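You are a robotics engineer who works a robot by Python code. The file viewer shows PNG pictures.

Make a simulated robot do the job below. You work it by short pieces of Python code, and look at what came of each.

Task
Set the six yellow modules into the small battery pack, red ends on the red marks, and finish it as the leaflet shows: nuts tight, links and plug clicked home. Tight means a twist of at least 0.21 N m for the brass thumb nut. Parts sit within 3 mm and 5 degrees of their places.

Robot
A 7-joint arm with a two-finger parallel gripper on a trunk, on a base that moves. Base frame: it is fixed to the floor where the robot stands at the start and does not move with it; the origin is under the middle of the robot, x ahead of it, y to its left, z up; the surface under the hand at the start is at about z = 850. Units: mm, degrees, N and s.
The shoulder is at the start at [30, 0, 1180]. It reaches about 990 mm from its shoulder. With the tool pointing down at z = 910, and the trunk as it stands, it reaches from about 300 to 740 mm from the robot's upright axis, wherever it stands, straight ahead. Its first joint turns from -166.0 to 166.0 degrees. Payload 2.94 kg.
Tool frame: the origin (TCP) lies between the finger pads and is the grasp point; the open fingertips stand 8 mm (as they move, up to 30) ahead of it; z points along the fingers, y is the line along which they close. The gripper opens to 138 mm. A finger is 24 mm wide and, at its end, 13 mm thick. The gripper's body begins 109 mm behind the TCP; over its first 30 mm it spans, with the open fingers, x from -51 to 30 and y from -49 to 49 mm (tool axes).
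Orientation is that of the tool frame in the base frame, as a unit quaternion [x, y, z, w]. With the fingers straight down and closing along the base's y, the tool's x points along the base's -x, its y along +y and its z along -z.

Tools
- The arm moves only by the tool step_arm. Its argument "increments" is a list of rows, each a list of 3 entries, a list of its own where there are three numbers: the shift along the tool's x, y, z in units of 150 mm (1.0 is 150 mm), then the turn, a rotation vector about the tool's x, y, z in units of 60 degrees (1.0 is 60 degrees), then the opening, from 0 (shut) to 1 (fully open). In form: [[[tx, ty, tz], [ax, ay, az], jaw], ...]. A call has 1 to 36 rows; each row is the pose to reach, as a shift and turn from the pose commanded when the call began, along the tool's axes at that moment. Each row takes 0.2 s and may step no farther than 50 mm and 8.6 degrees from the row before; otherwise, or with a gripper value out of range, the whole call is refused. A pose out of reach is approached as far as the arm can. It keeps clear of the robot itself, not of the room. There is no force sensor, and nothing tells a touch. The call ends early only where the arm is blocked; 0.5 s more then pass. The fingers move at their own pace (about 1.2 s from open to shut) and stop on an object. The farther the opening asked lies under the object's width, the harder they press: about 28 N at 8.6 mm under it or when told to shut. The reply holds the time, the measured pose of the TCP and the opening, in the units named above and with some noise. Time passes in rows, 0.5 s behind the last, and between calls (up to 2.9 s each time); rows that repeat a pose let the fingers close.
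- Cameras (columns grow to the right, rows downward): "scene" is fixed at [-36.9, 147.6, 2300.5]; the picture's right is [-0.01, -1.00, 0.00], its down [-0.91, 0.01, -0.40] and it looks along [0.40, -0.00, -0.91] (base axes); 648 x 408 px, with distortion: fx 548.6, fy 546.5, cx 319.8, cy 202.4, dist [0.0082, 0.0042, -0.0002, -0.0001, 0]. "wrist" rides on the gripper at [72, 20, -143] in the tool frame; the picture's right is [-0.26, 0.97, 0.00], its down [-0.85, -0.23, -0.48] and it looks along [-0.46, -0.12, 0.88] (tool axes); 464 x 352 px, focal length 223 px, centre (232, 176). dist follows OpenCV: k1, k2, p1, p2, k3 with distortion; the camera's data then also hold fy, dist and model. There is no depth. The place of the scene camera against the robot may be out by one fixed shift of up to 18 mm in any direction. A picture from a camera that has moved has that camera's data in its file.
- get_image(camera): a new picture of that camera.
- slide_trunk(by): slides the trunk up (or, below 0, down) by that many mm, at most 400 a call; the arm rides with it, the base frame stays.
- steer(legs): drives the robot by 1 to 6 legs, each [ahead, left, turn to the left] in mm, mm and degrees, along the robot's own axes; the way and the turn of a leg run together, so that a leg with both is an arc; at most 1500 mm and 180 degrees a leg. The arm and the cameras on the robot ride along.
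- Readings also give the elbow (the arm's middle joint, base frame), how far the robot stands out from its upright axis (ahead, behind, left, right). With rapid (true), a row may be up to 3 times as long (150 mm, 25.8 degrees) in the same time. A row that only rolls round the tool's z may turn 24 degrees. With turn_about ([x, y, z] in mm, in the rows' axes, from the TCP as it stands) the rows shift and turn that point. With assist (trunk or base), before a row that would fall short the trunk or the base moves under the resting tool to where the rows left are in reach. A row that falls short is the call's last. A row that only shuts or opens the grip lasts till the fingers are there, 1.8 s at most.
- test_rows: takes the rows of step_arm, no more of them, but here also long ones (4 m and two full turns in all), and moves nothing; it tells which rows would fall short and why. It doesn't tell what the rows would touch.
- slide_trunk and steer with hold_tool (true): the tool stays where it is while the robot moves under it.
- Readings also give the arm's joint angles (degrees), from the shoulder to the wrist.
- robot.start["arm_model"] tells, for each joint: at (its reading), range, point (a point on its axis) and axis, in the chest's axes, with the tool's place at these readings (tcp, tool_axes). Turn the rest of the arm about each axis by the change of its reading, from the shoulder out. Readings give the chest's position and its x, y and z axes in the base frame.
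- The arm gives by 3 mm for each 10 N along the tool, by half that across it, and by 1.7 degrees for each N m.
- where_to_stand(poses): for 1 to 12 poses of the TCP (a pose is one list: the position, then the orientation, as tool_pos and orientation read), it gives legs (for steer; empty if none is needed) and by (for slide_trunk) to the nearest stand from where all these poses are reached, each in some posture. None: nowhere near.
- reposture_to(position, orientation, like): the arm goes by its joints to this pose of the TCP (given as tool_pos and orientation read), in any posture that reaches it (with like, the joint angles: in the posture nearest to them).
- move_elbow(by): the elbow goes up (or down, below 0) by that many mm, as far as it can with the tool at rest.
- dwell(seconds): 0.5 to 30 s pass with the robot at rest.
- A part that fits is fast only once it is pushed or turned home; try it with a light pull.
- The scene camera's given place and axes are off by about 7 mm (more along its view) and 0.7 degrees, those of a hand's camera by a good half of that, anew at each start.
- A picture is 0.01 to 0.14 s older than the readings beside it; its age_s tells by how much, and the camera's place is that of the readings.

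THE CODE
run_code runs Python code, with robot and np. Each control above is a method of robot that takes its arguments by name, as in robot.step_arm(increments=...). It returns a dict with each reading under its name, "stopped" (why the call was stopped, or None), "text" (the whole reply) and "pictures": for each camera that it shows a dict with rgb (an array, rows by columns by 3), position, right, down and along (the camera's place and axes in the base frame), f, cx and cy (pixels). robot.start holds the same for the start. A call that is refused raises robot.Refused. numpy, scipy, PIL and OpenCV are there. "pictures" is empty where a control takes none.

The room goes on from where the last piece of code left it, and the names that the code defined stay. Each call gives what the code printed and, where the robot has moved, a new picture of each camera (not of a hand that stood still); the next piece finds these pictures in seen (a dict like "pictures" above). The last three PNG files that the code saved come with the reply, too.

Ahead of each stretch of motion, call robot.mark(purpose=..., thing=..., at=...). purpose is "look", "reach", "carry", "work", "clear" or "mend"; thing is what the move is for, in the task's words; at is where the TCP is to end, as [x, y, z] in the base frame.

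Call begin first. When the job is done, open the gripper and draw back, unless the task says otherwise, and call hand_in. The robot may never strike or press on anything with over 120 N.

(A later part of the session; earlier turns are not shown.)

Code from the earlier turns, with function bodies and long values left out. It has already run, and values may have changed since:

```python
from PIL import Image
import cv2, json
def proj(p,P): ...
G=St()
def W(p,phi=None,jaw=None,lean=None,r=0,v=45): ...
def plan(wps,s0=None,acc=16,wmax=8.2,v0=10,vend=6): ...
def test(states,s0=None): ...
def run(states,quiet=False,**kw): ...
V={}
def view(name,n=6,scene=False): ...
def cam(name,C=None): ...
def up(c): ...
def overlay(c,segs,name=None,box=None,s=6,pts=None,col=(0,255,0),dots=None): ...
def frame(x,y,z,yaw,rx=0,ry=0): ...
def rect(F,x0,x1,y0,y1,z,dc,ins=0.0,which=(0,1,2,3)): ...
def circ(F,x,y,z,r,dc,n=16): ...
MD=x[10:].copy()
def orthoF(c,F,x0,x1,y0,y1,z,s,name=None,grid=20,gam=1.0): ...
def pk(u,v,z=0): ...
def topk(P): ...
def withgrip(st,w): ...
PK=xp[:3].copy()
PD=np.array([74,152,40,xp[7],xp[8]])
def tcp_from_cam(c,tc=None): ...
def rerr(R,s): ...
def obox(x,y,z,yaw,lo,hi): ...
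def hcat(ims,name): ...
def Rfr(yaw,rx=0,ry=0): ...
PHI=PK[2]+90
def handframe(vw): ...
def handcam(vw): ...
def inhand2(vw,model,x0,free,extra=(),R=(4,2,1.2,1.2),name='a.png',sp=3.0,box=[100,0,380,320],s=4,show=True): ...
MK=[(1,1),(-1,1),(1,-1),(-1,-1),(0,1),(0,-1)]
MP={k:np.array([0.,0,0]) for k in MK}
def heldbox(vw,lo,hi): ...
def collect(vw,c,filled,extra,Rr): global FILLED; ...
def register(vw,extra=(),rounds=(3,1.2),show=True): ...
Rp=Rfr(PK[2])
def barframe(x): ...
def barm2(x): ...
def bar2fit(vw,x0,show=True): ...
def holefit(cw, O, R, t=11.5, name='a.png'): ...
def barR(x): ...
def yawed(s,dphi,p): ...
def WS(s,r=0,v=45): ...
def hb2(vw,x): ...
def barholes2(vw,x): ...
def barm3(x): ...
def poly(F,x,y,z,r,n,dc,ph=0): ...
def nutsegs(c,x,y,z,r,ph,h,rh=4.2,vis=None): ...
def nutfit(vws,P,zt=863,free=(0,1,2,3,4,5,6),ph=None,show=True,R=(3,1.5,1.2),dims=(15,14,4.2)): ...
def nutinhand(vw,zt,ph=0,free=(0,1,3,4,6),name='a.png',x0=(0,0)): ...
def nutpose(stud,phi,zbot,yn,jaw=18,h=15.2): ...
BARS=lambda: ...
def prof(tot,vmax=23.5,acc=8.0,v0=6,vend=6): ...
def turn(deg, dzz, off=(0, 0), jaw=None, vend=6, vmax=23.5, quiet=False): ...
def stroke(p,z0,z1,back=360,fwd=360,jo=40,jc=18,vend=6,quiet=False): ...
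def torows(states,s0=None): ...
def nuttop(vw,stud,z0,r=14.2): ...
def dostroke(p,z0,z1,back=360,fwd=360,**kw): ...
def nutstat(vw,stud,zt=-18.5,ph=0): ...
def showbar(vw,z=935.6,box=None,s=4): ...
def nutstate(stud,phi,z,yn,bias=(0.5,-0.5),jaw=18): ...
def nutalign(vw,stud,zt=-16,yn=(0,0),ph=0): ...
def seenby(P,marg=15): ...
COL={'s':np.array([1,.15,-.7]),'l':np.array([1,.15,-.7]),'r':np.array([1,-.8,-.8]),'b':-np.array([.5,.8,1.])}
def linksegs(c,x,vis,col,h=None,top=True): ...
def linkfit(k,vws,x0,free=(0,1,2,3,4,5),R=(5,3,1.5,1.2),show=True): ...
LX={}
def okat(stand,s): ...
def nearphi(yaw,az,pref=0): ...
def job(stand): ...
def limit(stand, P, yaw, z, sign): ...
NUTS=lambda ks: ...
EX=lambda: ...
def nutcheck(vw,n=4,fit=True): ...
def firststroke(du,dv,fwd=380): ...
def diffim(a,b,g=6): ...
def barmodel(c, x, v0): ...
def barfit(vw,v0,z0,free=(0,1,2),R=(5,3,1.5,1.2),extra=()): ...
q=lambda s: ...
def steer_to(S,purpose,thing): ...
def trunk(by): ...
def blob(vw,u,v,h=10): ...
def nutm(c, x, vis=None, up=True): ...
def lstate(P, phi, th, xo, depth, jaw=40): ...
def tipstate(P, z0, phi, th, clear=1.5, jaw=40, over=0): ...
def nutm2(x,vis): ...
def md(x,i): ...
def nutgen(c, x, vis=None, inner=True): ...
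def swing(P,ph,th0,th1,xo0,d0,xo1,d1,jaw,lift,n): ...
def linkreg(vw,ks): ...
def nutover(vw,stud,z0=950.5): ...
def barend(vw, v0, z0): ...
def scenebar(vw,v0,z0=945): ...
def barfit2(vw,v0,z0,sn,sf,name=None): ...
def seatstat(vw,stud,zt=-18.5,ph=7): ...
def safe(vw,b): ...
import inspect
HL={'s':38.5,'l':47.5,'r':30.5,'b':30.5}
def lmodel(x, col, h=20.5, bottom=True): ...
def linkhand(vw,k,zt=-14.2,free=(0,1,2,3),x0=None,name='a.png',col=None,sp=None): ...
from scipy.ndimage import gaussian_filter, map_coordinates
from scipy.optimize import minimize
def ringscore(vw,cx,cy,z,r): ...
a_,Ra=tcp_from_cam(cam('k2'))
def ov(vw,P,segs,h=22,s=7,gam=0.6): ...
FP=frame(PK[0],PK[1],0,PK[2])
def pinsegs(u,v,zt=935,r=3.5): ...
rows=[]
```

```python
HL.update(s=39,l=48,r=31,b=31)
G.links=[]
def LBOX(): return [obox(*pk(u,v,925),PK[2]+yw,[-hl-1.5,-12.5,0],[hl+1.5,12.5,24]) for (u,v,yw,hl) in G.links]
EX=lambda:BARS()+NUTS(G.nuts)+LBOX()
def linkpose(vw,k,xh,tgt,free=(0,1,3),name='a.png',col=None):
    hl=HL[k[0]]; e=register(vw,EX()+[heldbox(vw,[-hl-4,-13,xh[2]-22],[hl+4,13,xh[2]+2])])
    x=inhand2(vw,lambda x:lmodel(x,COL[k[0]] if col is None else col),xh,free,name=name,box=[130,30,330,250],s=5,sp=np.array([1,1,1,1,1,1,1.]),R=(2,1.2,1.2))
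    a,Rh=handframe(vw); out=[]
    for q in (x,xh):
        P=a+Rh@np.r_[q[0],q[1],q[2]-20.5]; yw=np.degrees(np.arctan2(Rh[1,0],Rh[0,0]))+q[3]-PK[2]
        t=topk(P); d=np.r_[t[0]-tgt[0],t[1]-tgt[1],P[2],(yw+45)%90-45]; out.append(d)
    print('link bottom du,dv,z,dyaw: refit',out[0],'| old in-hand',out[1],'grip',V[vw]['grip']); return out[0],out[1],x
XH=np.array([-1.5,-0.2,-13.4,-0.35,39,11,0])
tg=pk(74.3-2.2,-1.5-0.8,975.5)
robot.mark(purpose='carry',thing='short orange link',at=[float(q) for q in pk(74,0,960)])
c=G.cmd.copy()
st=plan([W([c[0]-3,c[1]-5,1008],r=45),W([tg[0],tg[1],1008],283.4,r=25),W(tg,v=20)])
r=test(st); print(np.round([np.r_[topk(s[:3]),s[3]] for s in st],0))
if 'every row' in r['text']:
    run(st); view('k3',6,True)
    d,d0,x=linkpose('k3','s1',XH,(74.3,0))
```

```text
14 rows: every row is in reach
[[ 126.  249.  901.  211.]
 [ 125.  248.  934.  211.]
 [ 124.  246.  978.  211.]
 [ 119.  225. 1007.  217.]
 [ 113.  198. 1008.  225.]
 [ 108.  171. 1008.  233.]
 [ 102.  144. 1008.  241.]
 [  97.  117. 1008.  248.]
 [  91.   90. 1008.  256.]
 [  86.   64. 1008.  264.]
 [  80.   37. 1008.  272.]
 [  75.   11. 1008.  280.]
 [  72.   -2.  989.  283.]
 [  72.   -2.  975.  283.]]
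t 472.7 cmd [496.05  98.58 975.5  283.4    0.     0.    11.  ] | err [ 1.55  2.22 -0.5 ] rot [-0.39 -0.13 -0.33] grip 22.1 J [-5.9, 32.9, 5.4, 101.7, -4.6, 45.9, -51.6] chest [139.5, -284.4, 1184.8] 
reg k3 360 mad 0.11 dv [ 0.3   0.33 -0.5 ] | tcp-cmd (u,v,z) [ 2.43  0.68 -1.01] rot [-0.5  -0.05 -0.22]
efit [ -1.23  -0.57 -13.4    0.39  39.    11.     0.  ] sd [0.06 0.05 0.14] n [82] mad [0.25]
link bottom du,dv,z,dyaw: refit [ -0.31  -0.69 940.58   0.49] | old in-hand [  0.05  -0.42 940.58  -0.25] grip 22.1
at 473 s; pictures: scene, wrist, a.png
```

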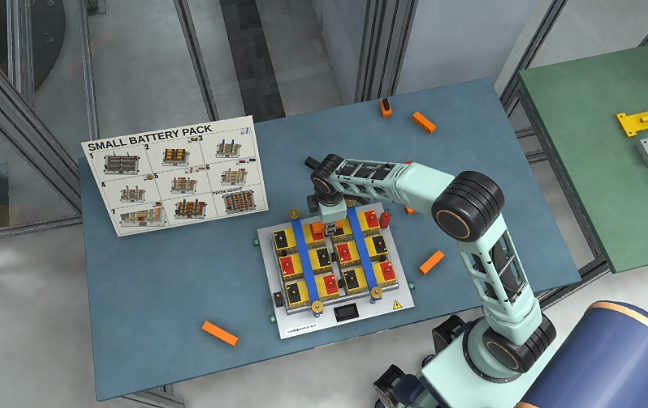

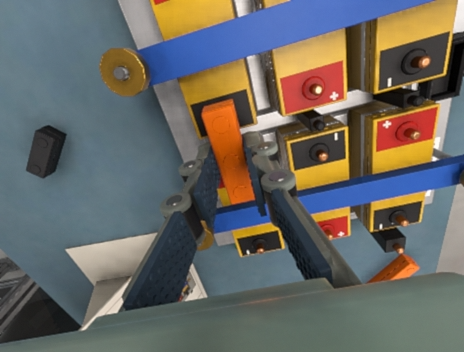

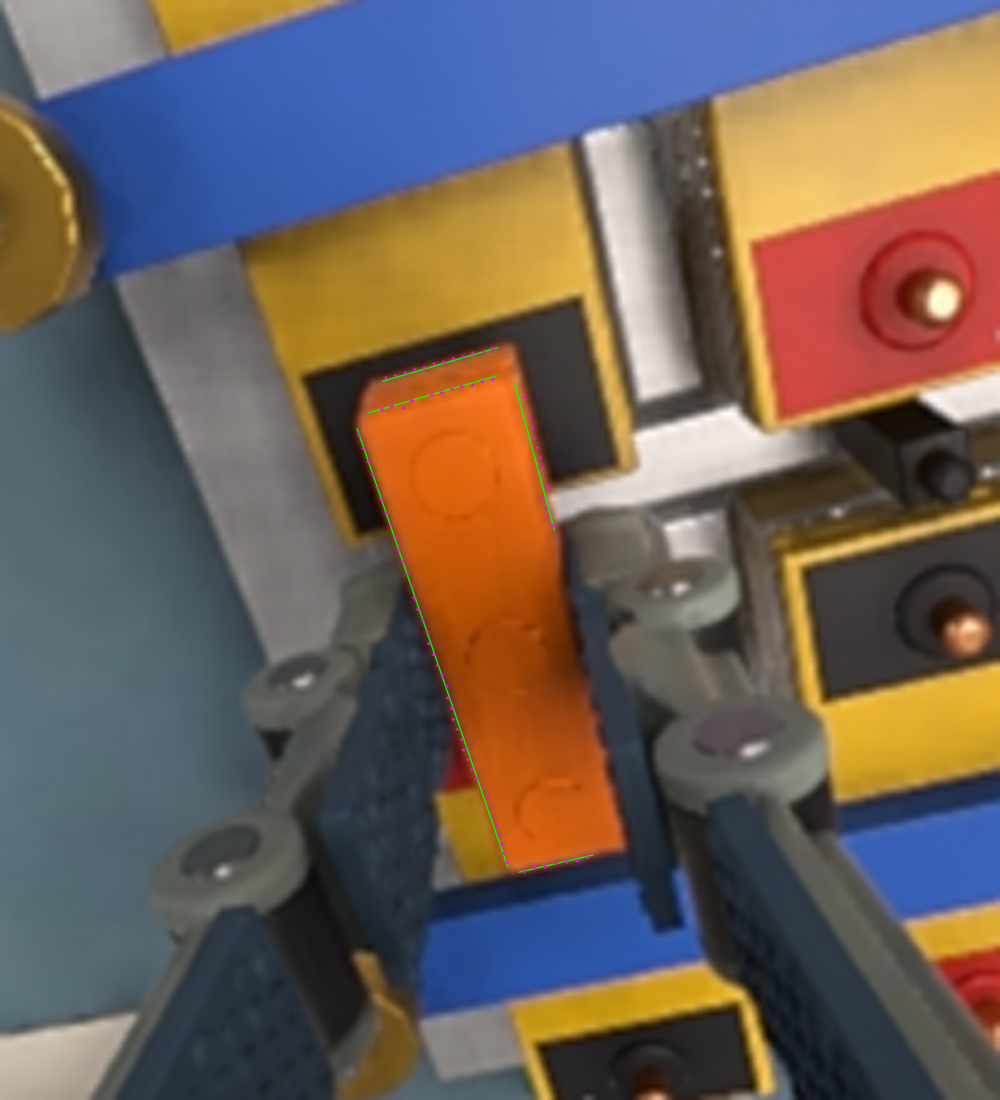

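```python
c=G.cmd.copy(); tg=c[:3]+Rp@[0,0.5,-14.0]
run(plan([W(c[:3]+Rp@[0,0.5,-3],v=5),W(tg,v=4)],v0=4,vend=3))
view('k4',6,True); d,d0,x=linkpose('k4','s1',XH,(74.3,0),free=(0,1,2,3))
```

```text
t 473.8 cmd [495.94  99.06 961.5  283.4    0.     0.    11.  ] | err [1.36 3.24 1.9 ] rot [-0.39 -0.13 -0.33] grip 22.1 J [-6.0, 34.1, 5.4, 102.1, -4.7, 44.1, -51.4] chest [139.2, -284.6, 1184.9] 
reg k4 358 mad 0.11 dv [ 0.67 -0.51 -1.71] | tcp-cmd (u,v,z) [2.29 1.04 0.92] rot [-0.28 -0.22 -0.31]
efit [ -1.28  -0.38 -14.12  -0.31  39.    11.     0.  ] sd [0.08 0.07 0.26 0.16] n [86] mad [0.24]
link bottom du,dv,z,dyaw: refit [ -0.16   0.35 927.79  -0.3 ] | old in-hand [  0.02   0.58 928.51  -0.34] grip 22.1
at 474 s; pictures: scene, wrist, a.png
```

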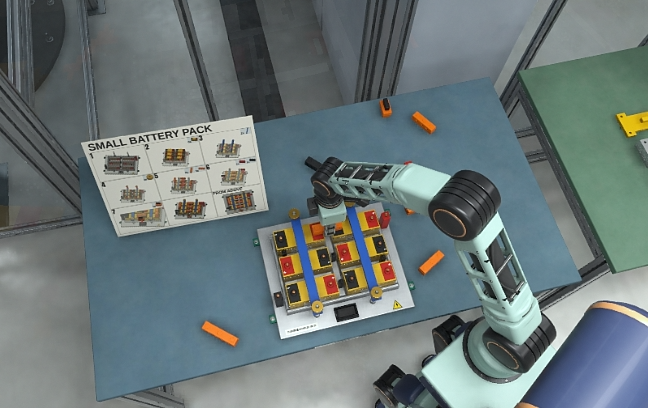

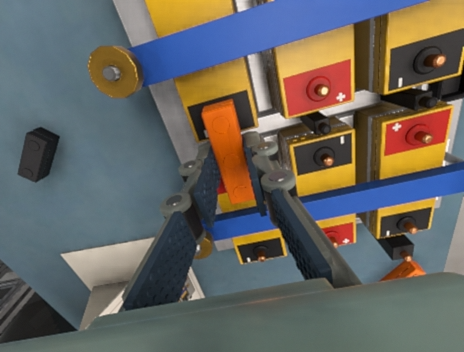

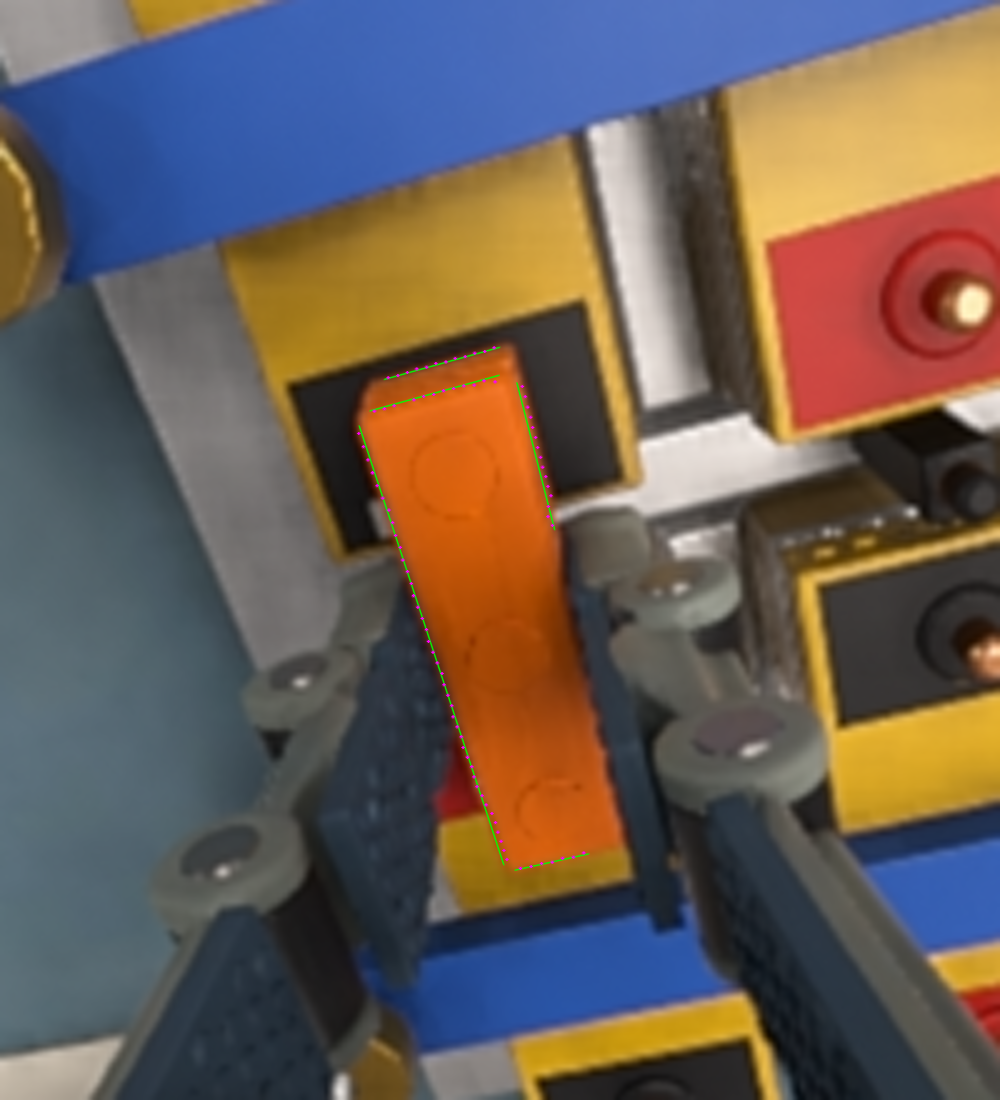

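```python
robot.mark(purpose='work',thing='short orange link',at=[float(q) for q in pk(74,-1.5,959)])
c=G.cmd.copy()
run(plan([W(c[:3]+[0,0,-9],v=4)],v0=4,vend=3))
view('k5',6,True); d,d0,x=linkpose('k5','s1',XH,(74.3,0),free=(0,1,2,3))
```

```text
t 474.6 cmd [495.94  99.06 952.5  283.4    0.     0.    11.  ] | err [ 1.36  3.24 10.9 ] rot [-0.21 -0.27 -0.33] grip 22.1 J [-6.1, 34.5, 5.4, 101.7, -4.8, 44.1, -51.3] chest [138.8, -287.3, 1184.7] 
reg k5 355 mad 0.11 dv [ 0.59 -0.5  -1.68] | tcp-cmd (u,v,z) [2.27 1.04 9.9 ] rot [-0.27 -0.33 -0.3 ]
efit [ -1.29  -0.33 -14.16  -0.22  39.    11.     0.  ] sd [0.08 0.07 0.26 0.16] n [85] mad [0.21]
link bottom du,dv,z,dyaw: refit [ -0.06   0.37 927.74  -0.2 ] | old in-hand [  0.07   0.58 928.49  -0.33] grip 22.1
at 475 s; pictures: scene, wrist, a.png
```

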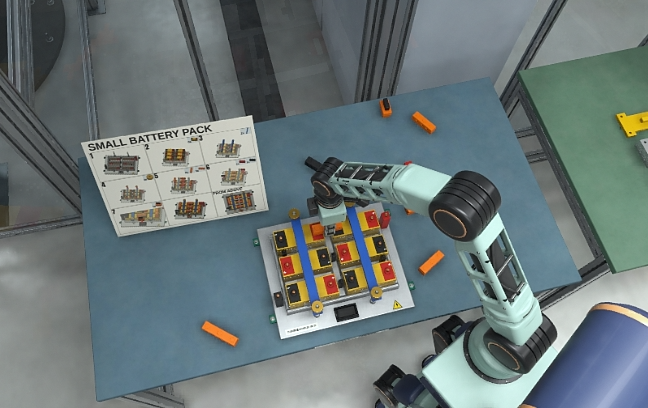

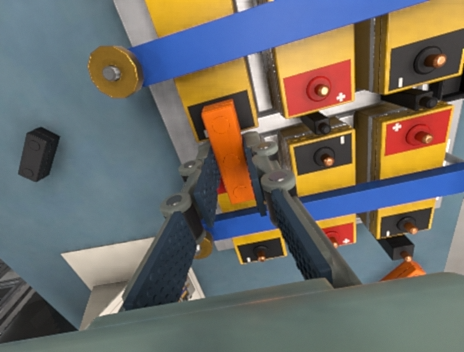

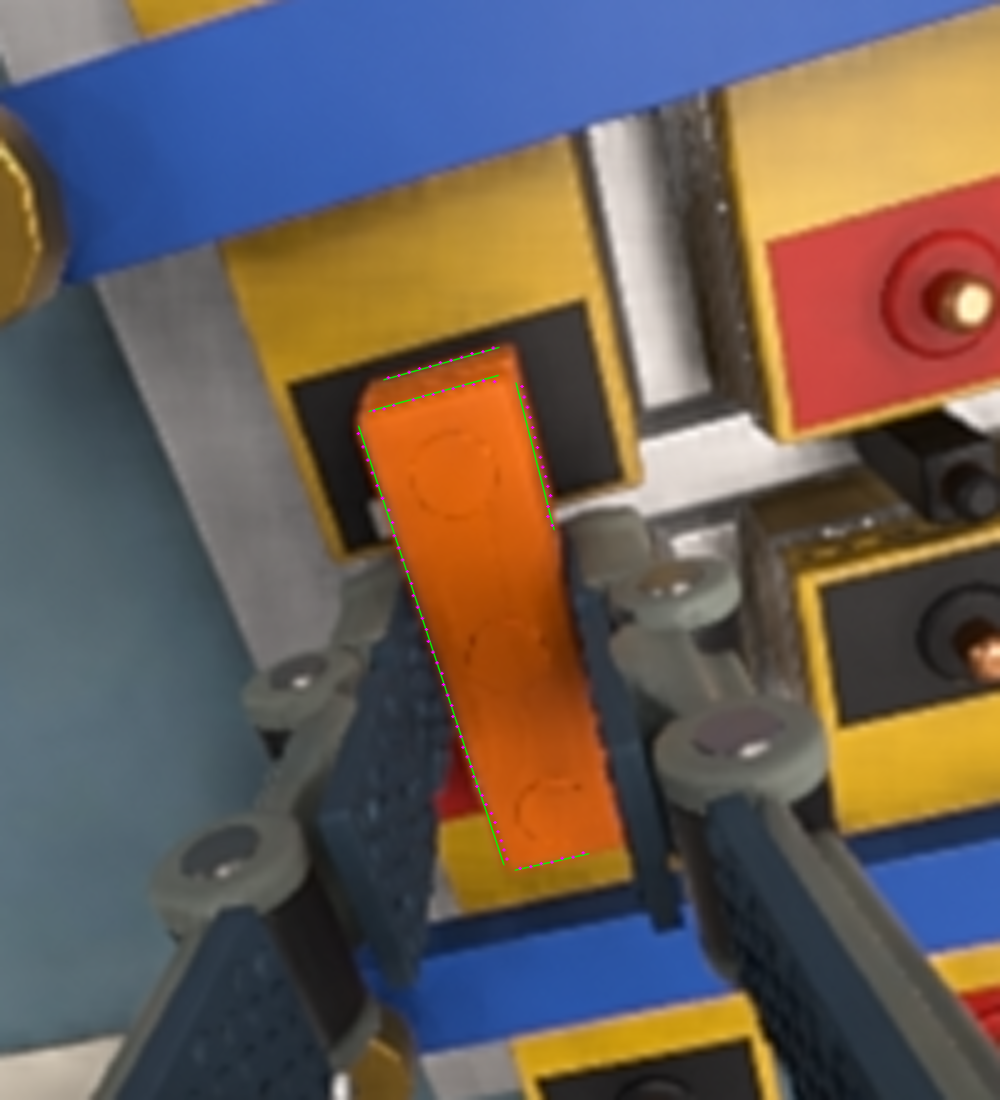

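```python
c=G.cmd.copy()
run(plan([W(np.r_[c[:2],966.0],v=6)],v0=5,vend=3))
view('k6',6,True); d,d0,x=linkpose('k6','s1',XH,(74.3,0),free=(0,1,2,3))
rows=[]
for zt in (925.5,928):
    rows.append(np.hstack([ov(w,pk(u,10,930),rect(FP,u-6,u+6,-6,6,zt,None)+circ(FP,u,28,zt,8,None)+circ(FP,u,-28,zt,8,None),h=36,s=5,gam=0.5) for w,u in [('n12',74),('n5',0),('n8',0),('k6',0)]]))
Image.fromarray(np.vstack(rows)).save('b.png')
```

```text
t 475.5 cmd [495.94  99.06 966.   283.4    0.     0.    11.  ] | err [ 1.36  3.24 -2.6 ] rot [-0.3  -0.2  -0.33] grip 22.1 J [-6.1, 33.9, 5.4, 102.3, -4.9, 44.0, -51.2] chest [141.5, -283.9, 1183.4] 
reg k6 356 mad 0.11 dv [ 0.69 -0.49 -1.67] | tcp-cmd (u,v,z) [ 2.29  1.08 -3.58] rot [-0.33 -0.29 -0.3 ]
efit [ -1.25  -0.3  -13.99  -0.46  39.    11.     0.  ] sd [0.08 0.07 0.26 0.16] n [82] mad [0.22]
link bottom du,dv,z,dyaw: refit [ -0.04   0.33 927.92  -0.44] | old in-hand [  0.06   0.58 928.51  -0.33] grip 22.1
at 476 s; pictures: scene, wrist, a.png, b.png
```

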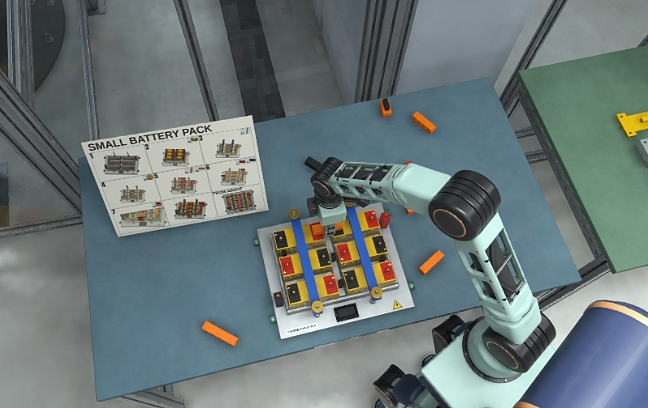

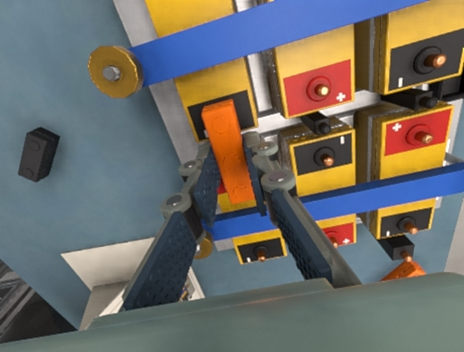

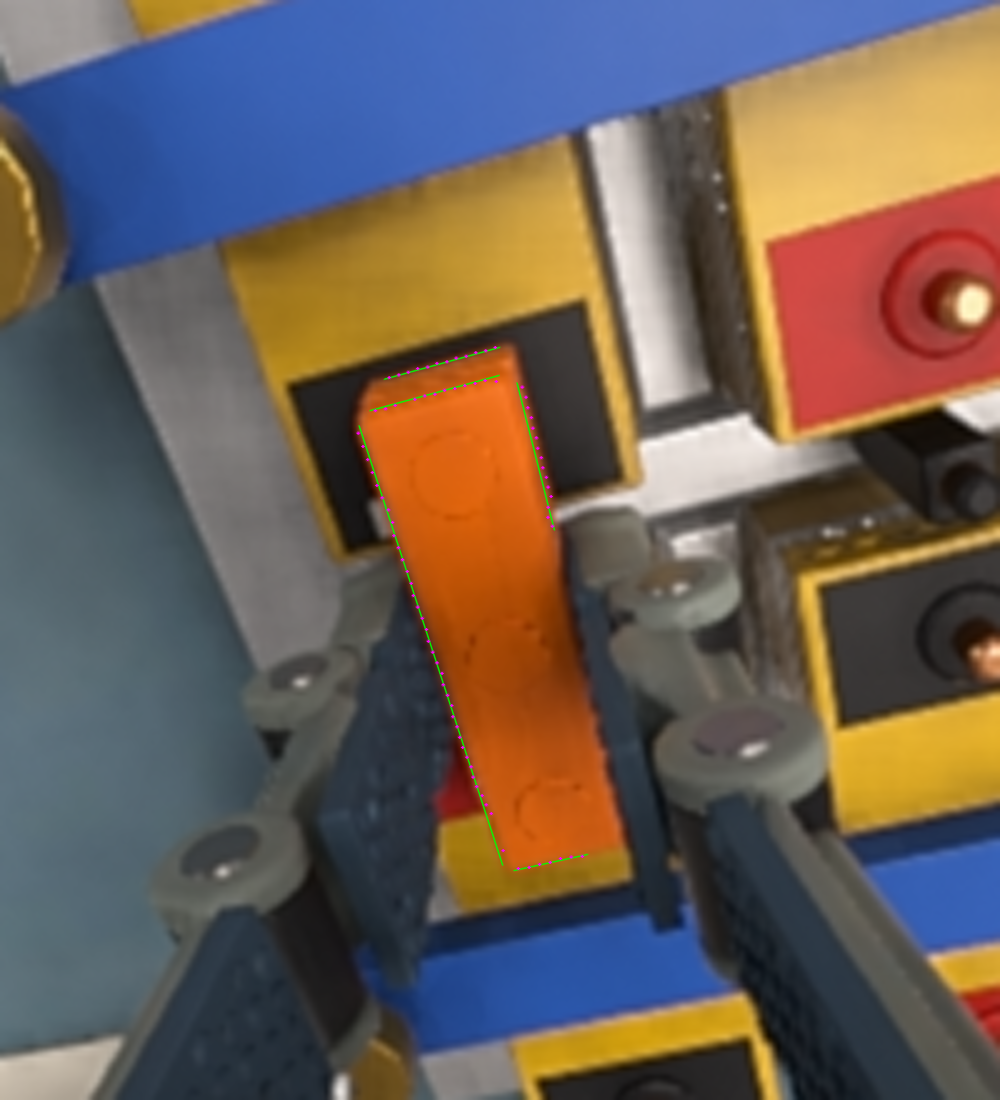

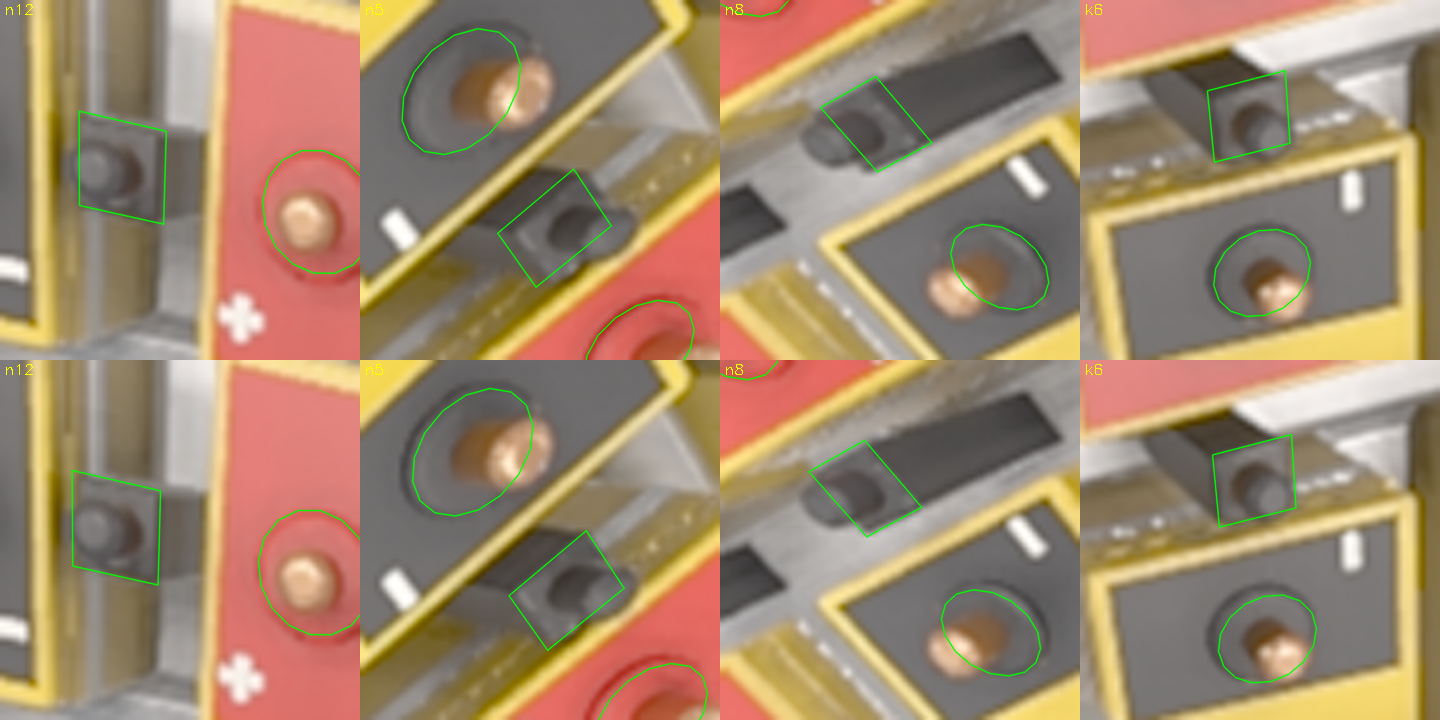

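```python
G.links.append((74.3,0,90,39))
def golink(k,phi,off,zs=992,pre=None,jaw=44,zh=926,thing='short orange link',via=(),r2=40,dry=False):
    L=LX[k]; tg=np.r_[L[:2],zh]-off; c=G.cmd.copy()
    s=c.copy(); s[2]=c[2]-2.5 if pre is None else pre; s[6]=38
    st=plan([W([c[0],c[1],zs+6],r=12)]+list(via)+[W([tg[0],tg[1],zs],phi,jaw,r=r2),W(tg,phi,jaw)],s0=s)
    r=test(np.vstack([s,st]))
    if dry or 'every row' not in r['text']: print(np.round([np.r_[topk(q[:3]),q[3]] for q in st],0)); return False
    robot.mark(purpose='clear',thing=G.held,at=[float(c[0]),float(c[1]),float(zs)])
    run([s,s],quiet=True)
    robot.mark(purpose='reach',thing=thing,at=[float(L[0]),float(L[1]),883.0])
    run(st); return True
def hoverfit(k,vw):
    view(vw,6,True)
    x=linkfit(k,[vw],LX[k],free=(0,1,3)); hcat(G.ims,'a.png')
    a_,Ra=tcp_from_cam(cam(vw)); rz=rerr(Ra,G.cmd); dy=(x[3]-G.cmd[3]-rz[2]+90)%180-90
    print('link-tcp',x[:3]-a_,'tcp-cmd',a_-G.cmd[:3],'dyaw',dy,'rot',rz); return x[:3]-a_,a_-G.cmd[:3],dy
G.held='short orange link'
if golink('s2',311.1,np.array([1.5,2,-0.8])): dd,oo,dy=hoverfit('s2','k7')
```

```text
12 rows: every row is in reach
t 478.7 cmd [ 421.98 -184.88  926.8   311.1     0.      0.     44.  ] | err [ 0.02 -0.52 -0.3 ] rot [ 0.1  -0.05 -0.13] grip 43.3 J [24.4, 15.8, 4.3, 146.4, -3.5, 17.8, -110.1] chest [142.0, -287.1, 1184.5] 
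efit [ 423.23 -183.58  870.42  -48.87   38.33   10.64] sd [0.05 0.05 0.1 ] n [151] mad [0.22]
link-tcp [  0.54   1.31 -56.39] tcp-cmd [ 0.71 -0.01  0.01] dyaw 0.07179900389536442 rot [ 0.11 -0.04 -0.04]
at 479 s; pictures: scene, wrist, a.png
```

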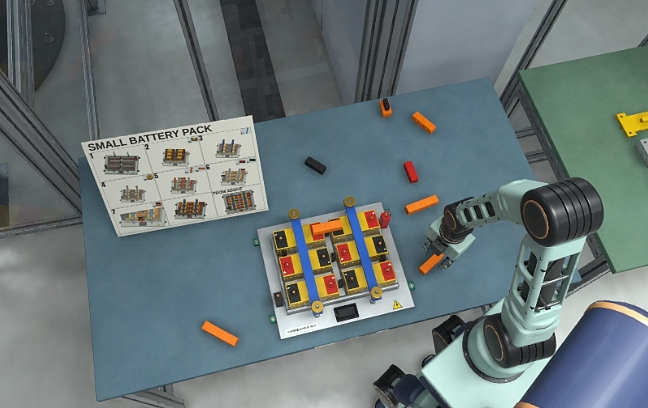

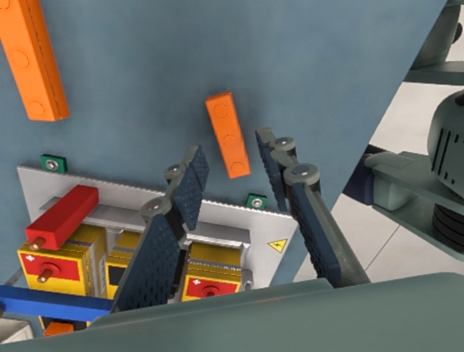

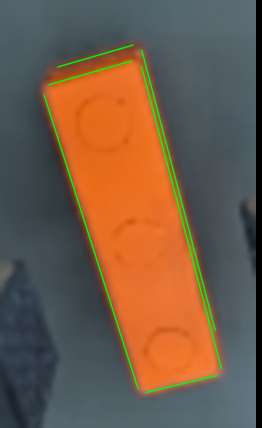

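```python
for k in LX: LX[k][2]=869.0; LX[k][4]=HL[k[0]]; LX[k][5]=11
def takelink(k,dd,oo,dy,vw,zt=882.8):
    c=G.cmd.copy(); tg=np.r_[c[:2]+dd[:2],zt-oo[2]]
    st=withgrip(plan([W(tg,c[3]+dy,34,v=20)]),11)
    r=test(st)
    if 'every row' not in r['text']: return None
    run(st); view(vw,6)
    a_,Ra=tcp_from_cam(cam(vw)); print('tcp z',a_[2])
    x=linkhand(vw,k,zt=869-a_[2],free=(0,1,3)); x2=linkhand(vw,k,zt=869-a_[2],free=(0,1,2,3),name=None)
    return (x+x2)/2
dd,oo,dy=hoverfit('s2','k7')
XH=takelink('s2',dd,oo,dy,'k8'); print(XH)
```

```text
efit [ 422.86 -183.1   869.    -48.98   39.     11.  ] sd [0.05 0.05 0.1 ] n [159] mad [0.26]
link-tcp [  0.17   1.79 -57.81] tcp-cmd [ 0.71 -0.01  0.01] dyaw -0.03500505398483256 rot [ 0.11 -0.04 -0.04]
4 rows: every row is in reach
t 480.2 cmd [ 422.15 -183.09  882.79  311.06    0.      0.     11.  ] | err [ 0.35 -0.01 -1.69] rot [ 0.   0.  -0.2] grip 22.1 J [21.8, 25.4, 2.1, 146.0, -5.6, 8.7, -107.5] chest [142.0, -287.1, 1184.4] 
tcp z 881.7524900549038
efit [  0.81  -0.38 -12.75  -0.31  39.    11.     0.  ] sd [0.05 0.05 0.1 ] n [78] mad [0.18]
efit [  0.93  -0.48 -12.16  -0.32  39.    11.     0.  ] sd [0.08 0.07 0.28 0.1 ] n [79] mad [0.21]
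[  0.87  -0.43 -12.46  -0.32  39.    11.     0.  ]
at 480 s; pictures: scene, wrist, a.png
```

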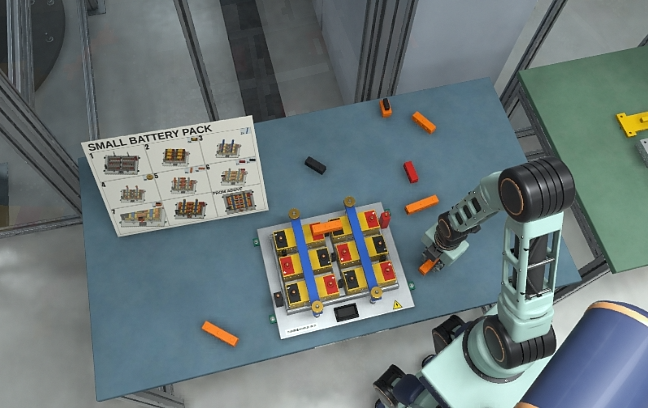

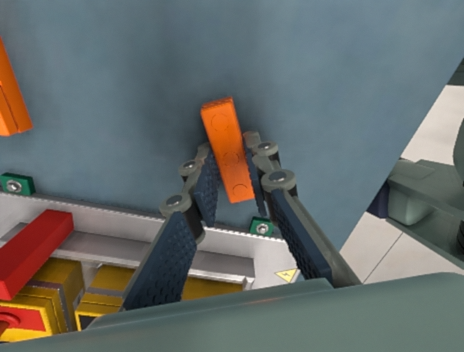

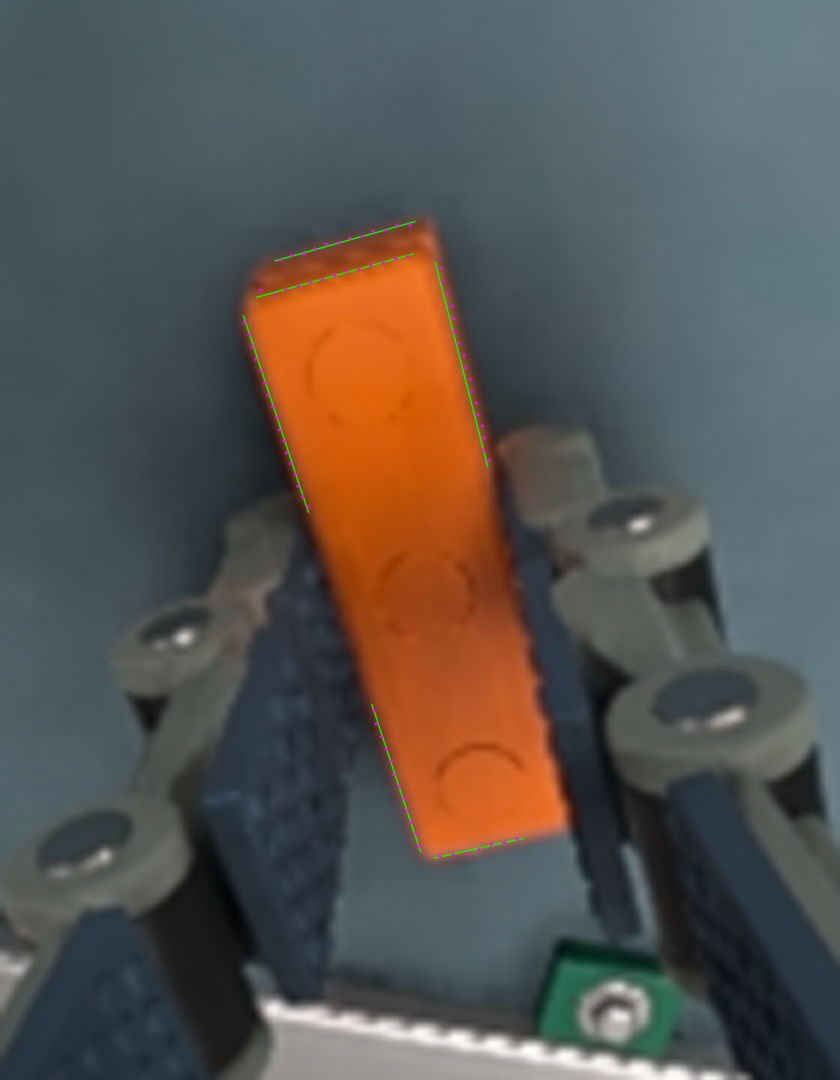

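```python
def carrylink(k,XH,uv,phi,offp,vw,thing,zs=1003,via=(),zb=940.5,r1=40,r2=25,col=None):
    ph=phi-XH[3]; Rh=Rfr(ph); P=pk(uv[0],uv[1],zb); tg=P-Rh@np.r_[XH[0],XH[1]+0.15,XH[2]-20.5]-Rp@np.array(offp,float); c=G.cmd.copy()
    st=plan([W([c[0],c[1],zs],r=r1)]+list(via)+[W([tg[0],tg[1],zs],ph,r=r2),W(tg,v=20)])
    r=test(st)
    if 'every row' not in r['text']: print(np.round([np.r_[topk(s[:3]),s[3]] for s in st],0)); return None
    G.held=thing; robot.mark(purpose='carry',thing=thing,at=[float(P[0]),float(P[1]),float(928-XH[2]+20.5)])
    run(st); view(vw,6,True); return linkpose(vw,k,XH,uv,col=col)
out=carrylink('s2',XH,(-73.9,0),283.08,(2.4,1.0,-0.8),'k9','short orange link')
```

```text
11 rows: every row is in reach
t 482.8 cmd [351.28  67.17 974.26 283.4    0.     0.    11.  ] | err [ 0.82  3.93 -1.36] rot [-0.18  0.14  0.  ] grip 22.1 J [-9.6, 20.9, 15.2, 124.2, -9.2, 36.2, -34.1] chest [142.1, -287.0, 1184.4] 
reg k9 264 mad 0.20 dv [ 0.78 -0.37  0.26] | tcp-cmd (u,v,z) [ 2.87  2.71 -1.12] rot [-0.26  0.   -0.04]
efit [  0.88  -0.73 -12.46   0.62  39.    11.     0.  ] sd [0.06 0.05 0.12] n [86] mad [0.34]
link bottom du,dv,z,dyaw: refit [  0.02   1.55 940.19   0.89] | old in-hand [  0.32   1.56 940.19  -0.04] grip 22.1
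at 483 s; pictures: scene, wrist, a.png
```

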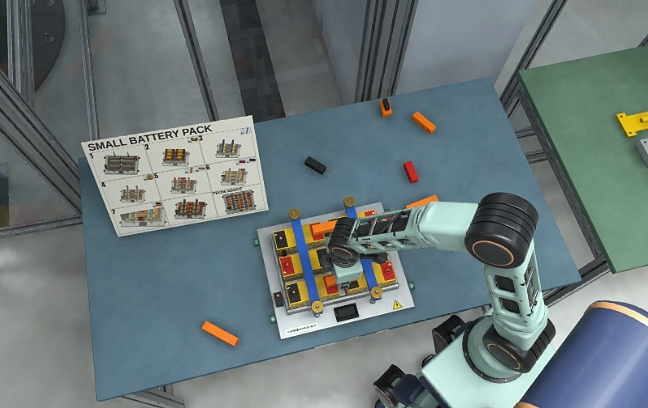

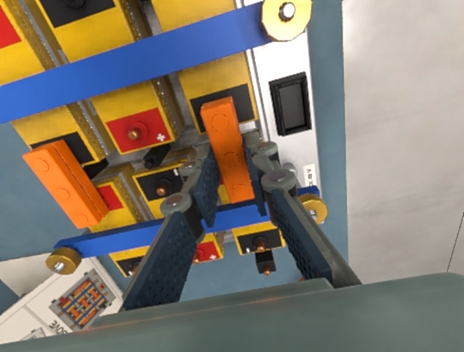

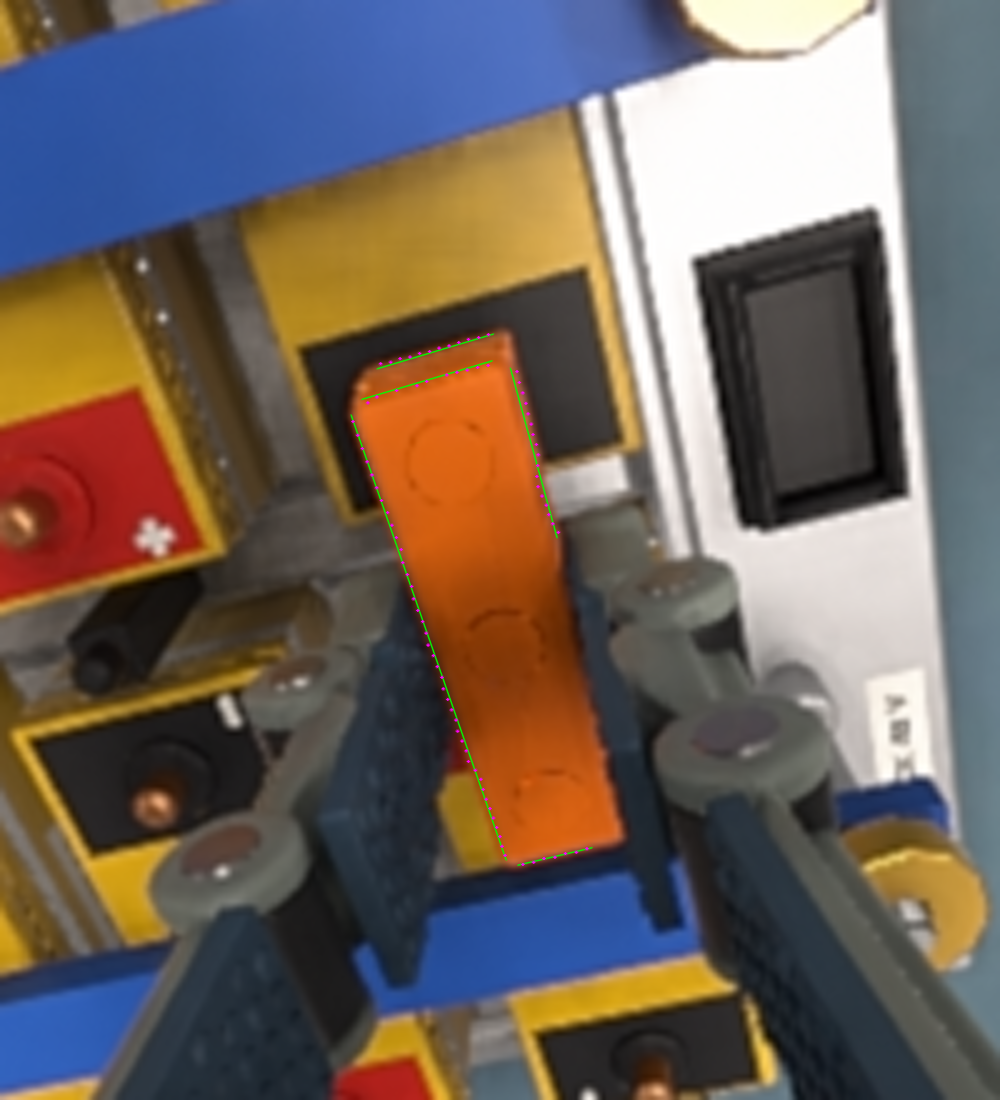

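```python
def seatlink(k,XH,uv,d0,vw,gain=0.8,press=9.0,pull=3.2,col=None):
    c=G.cmd.copy(); e0=np.array(G.last['tool_pos'])[2]-c[2]; xy=c[:3]+Rp@np.r_[-gain*d0[:2],0]; zc=c[2]-(d0[2]-928.4); ph=c[3]-gain*d0[3]
    run(plan([W(np.r_[xy[:2],c[2]-3],ph,v=5),W(np.r_[xy[:2],zc-1],v=4)],v0=4,vend=3))
    ez=np.array(G.last['tool_pos'])[2]-G.cmd[2]-e0; print('contact ez',ez)
    if ez>3:
        view(vw,6,True); linkpose(vw,k,XH,uv,free=(0,1,2,3),col=col); return False
    robot.mark(purpose='work',thing=G.held,at=[float(q) for q in np.r_[xy[:2],zc]])
    run(plan([W(np.r_[xy[:2],zc-press],v=4)],v0=4,vend=3)); z1=G.last['tool_pos'][2]
    run(plan([W(np.r_[xy[:2],z1-e0+pull],v=6)],v0=5,vend=3)); z2=G.last['tool_pos'][2]
    print('pressed z',z1,'pulled z',z2,'pull mm',G.cmd[2]+e0-z2)
    view(vw,6,True); linkpose(vw,k,XH,uv,free=(0,1,2,3),col=col); return z2-z1<0.7
print(seatlink('s2',XH,(-73.9,0),out[1],'k10'))
```

```text
t 484.0 cmd [351.31  65.89 961.47 283.43   0.     0.    11.  ] | err [1.19 4.51 1.03] rot [-0.09  0.07 -0.11] grip 22.1 J [-9.8, 22.2, 14.8, 124.8, -9.8, 34.2, -33.8] chest [142.1, -286.9, 1184.4] 
contact ez 2.385131172965316
t 484.8 cmd [351.31  65.89 953.47 283.43   0.     0.    11.  ] | err [1.09 4.51 8.93] rot [-0.07 -0.09 -0.2 ] grip 22.1 J [-10.1, 22.4, 14.7, 124.7, -10.1, 34.1, -33.4] chest [140.3, -286.0, 1185.6] 
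t 485.9 cmd [351.31  65.89 966.96 283.43   0.     0.    11.  ] | err [ 0.39  4.51 -1.36] rot [-0.16 -0.02 -0.2 ] grip 22.1 J [-9.7, 21.5, 15.0, 125.0, -9.7, 34.7, -33.8] chest [141.4, -283.3, 1184.7] 
pressed z 962.4 pulled z 965.6 pull mm 0.0
reg k10 251 mad 0.16 dv [-0.06 -0.38  0.41] | tcp-cmd (u,v,z) [ 2.06  2.01 -1.03] rot [-0.15  0.01  0.06]
efit [  1.06  -0.42 -12.42  -0.28  39.    11.     0.  ] sd [0.08 0.07 0.26 0.15] n [85] mad [0.24]
link bottom du,dv,z,dyaw: refit [ -0.73  -0.52 933.     0.13] | old in-hand [ -0.74  -0.33 932.97   0.09] grip 22.1
False
at 486 s; pictures: scene, wrist, a.png
```

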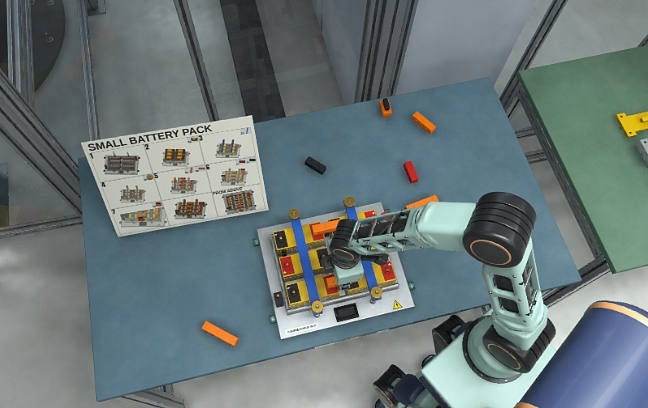

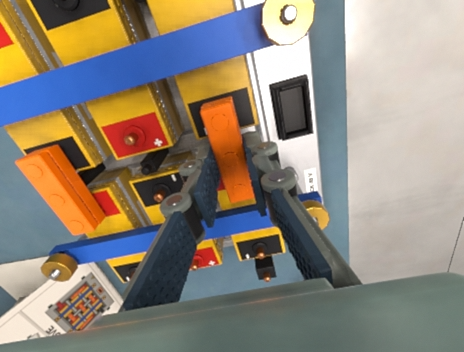

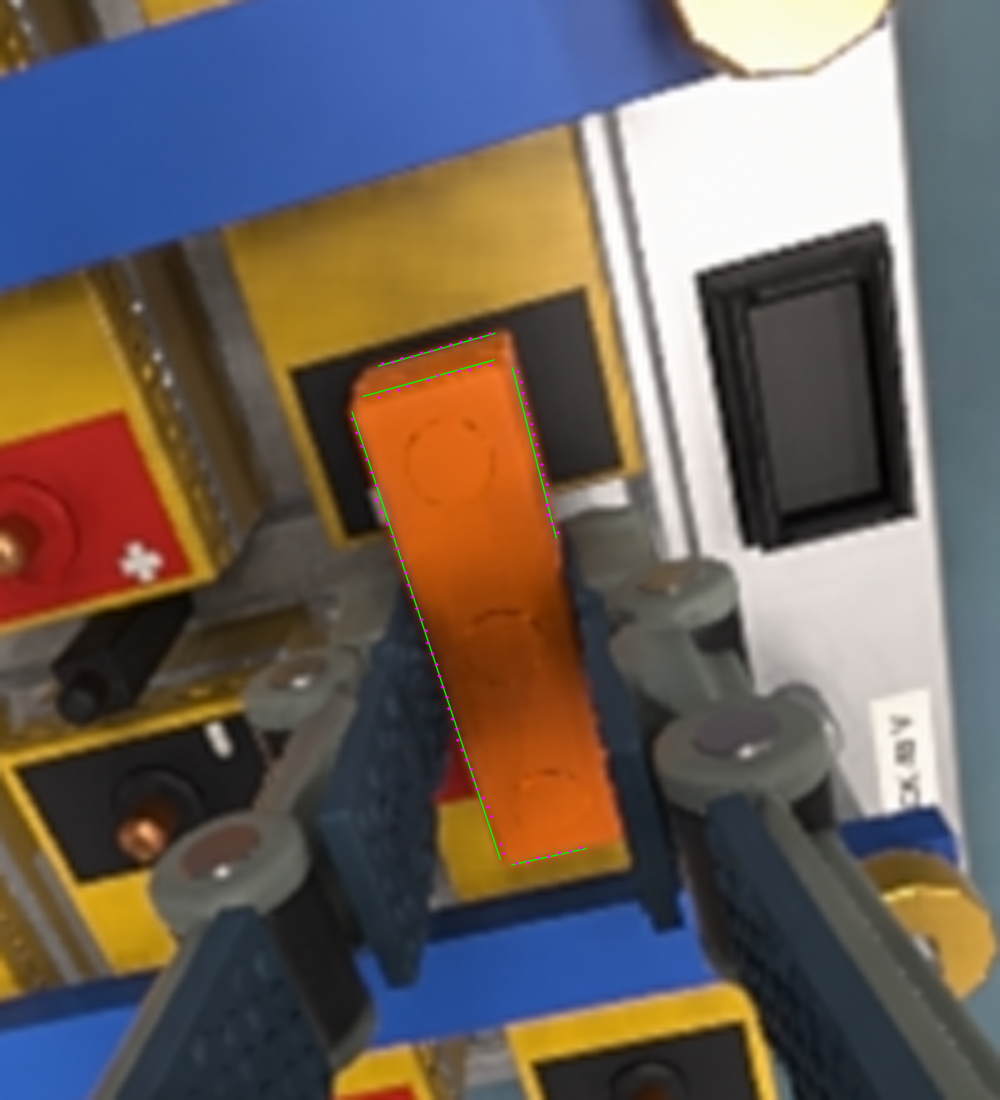

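```python
robot.mark(purpose='work',thing='short orange link',at=[float(q) for q in pk(-74,1,961)])
c=G.cmd.copy()
run(plan([W(c[:3]+[0,0,5],v=6),W(c[:3]+Rp@[0.5,0.2,14],v=10)],v0=5,vend=4))
view('k11',6,True); out=linkpose('k11','s2',XH,(-73.9,0))
# the seated first link, for comparison
LP=np.r_[pk(74.3,0,948.7),PHI,39,11]
x=linkfit('s1',['k9','k10','k11'],LP,free=(0,1,2,3)); print(topk(x[:3]),x[3]-PHI); hcat(G.ims,'b.png')
```

```text
t 486.7 cmd [351.75  66.2  980.96 283.43   0.     0.    11.  ] | err [ 1.05  2.5  -1.26] rot [-0.25  0.05 -0.03] grip 22.1 J [-9.0, 19.8, 15.6, 124.4, -8.8, 37.1, -34.8] chest [141.4, -283.4, 1184.7] 
reg k11 270 mad 0.18 dv [-0.06 -0.27  0.45] | tcp-cmd (u,v,z) [ 2.41  0.9  -1.32] rot [-0.37  0.15  0.01]
efit [  0.9   -0.57 -12.46   0.35  39.    11.     0.  ] sd [0.07 0.06 0.15] n [82] mad [0.37]
link bottom du,dv,z,dyaw: refit [ -0.12  -1.4  946.69   0.72] | old in-hand [  0.02  -1.37 946.69   0.05] grip 22.1
efit [497.78 101.72 949.49 102.83  39.    11.  ] sd [0.17 0.09 0.18 0.06] n [106, 107, 109] mad [0.25, 0.19, 0.19]
[ 74.5    0.37 949.49] -0.24572444208413913
at 487 s; pictures: scene, wrist, a.png, b.png
```

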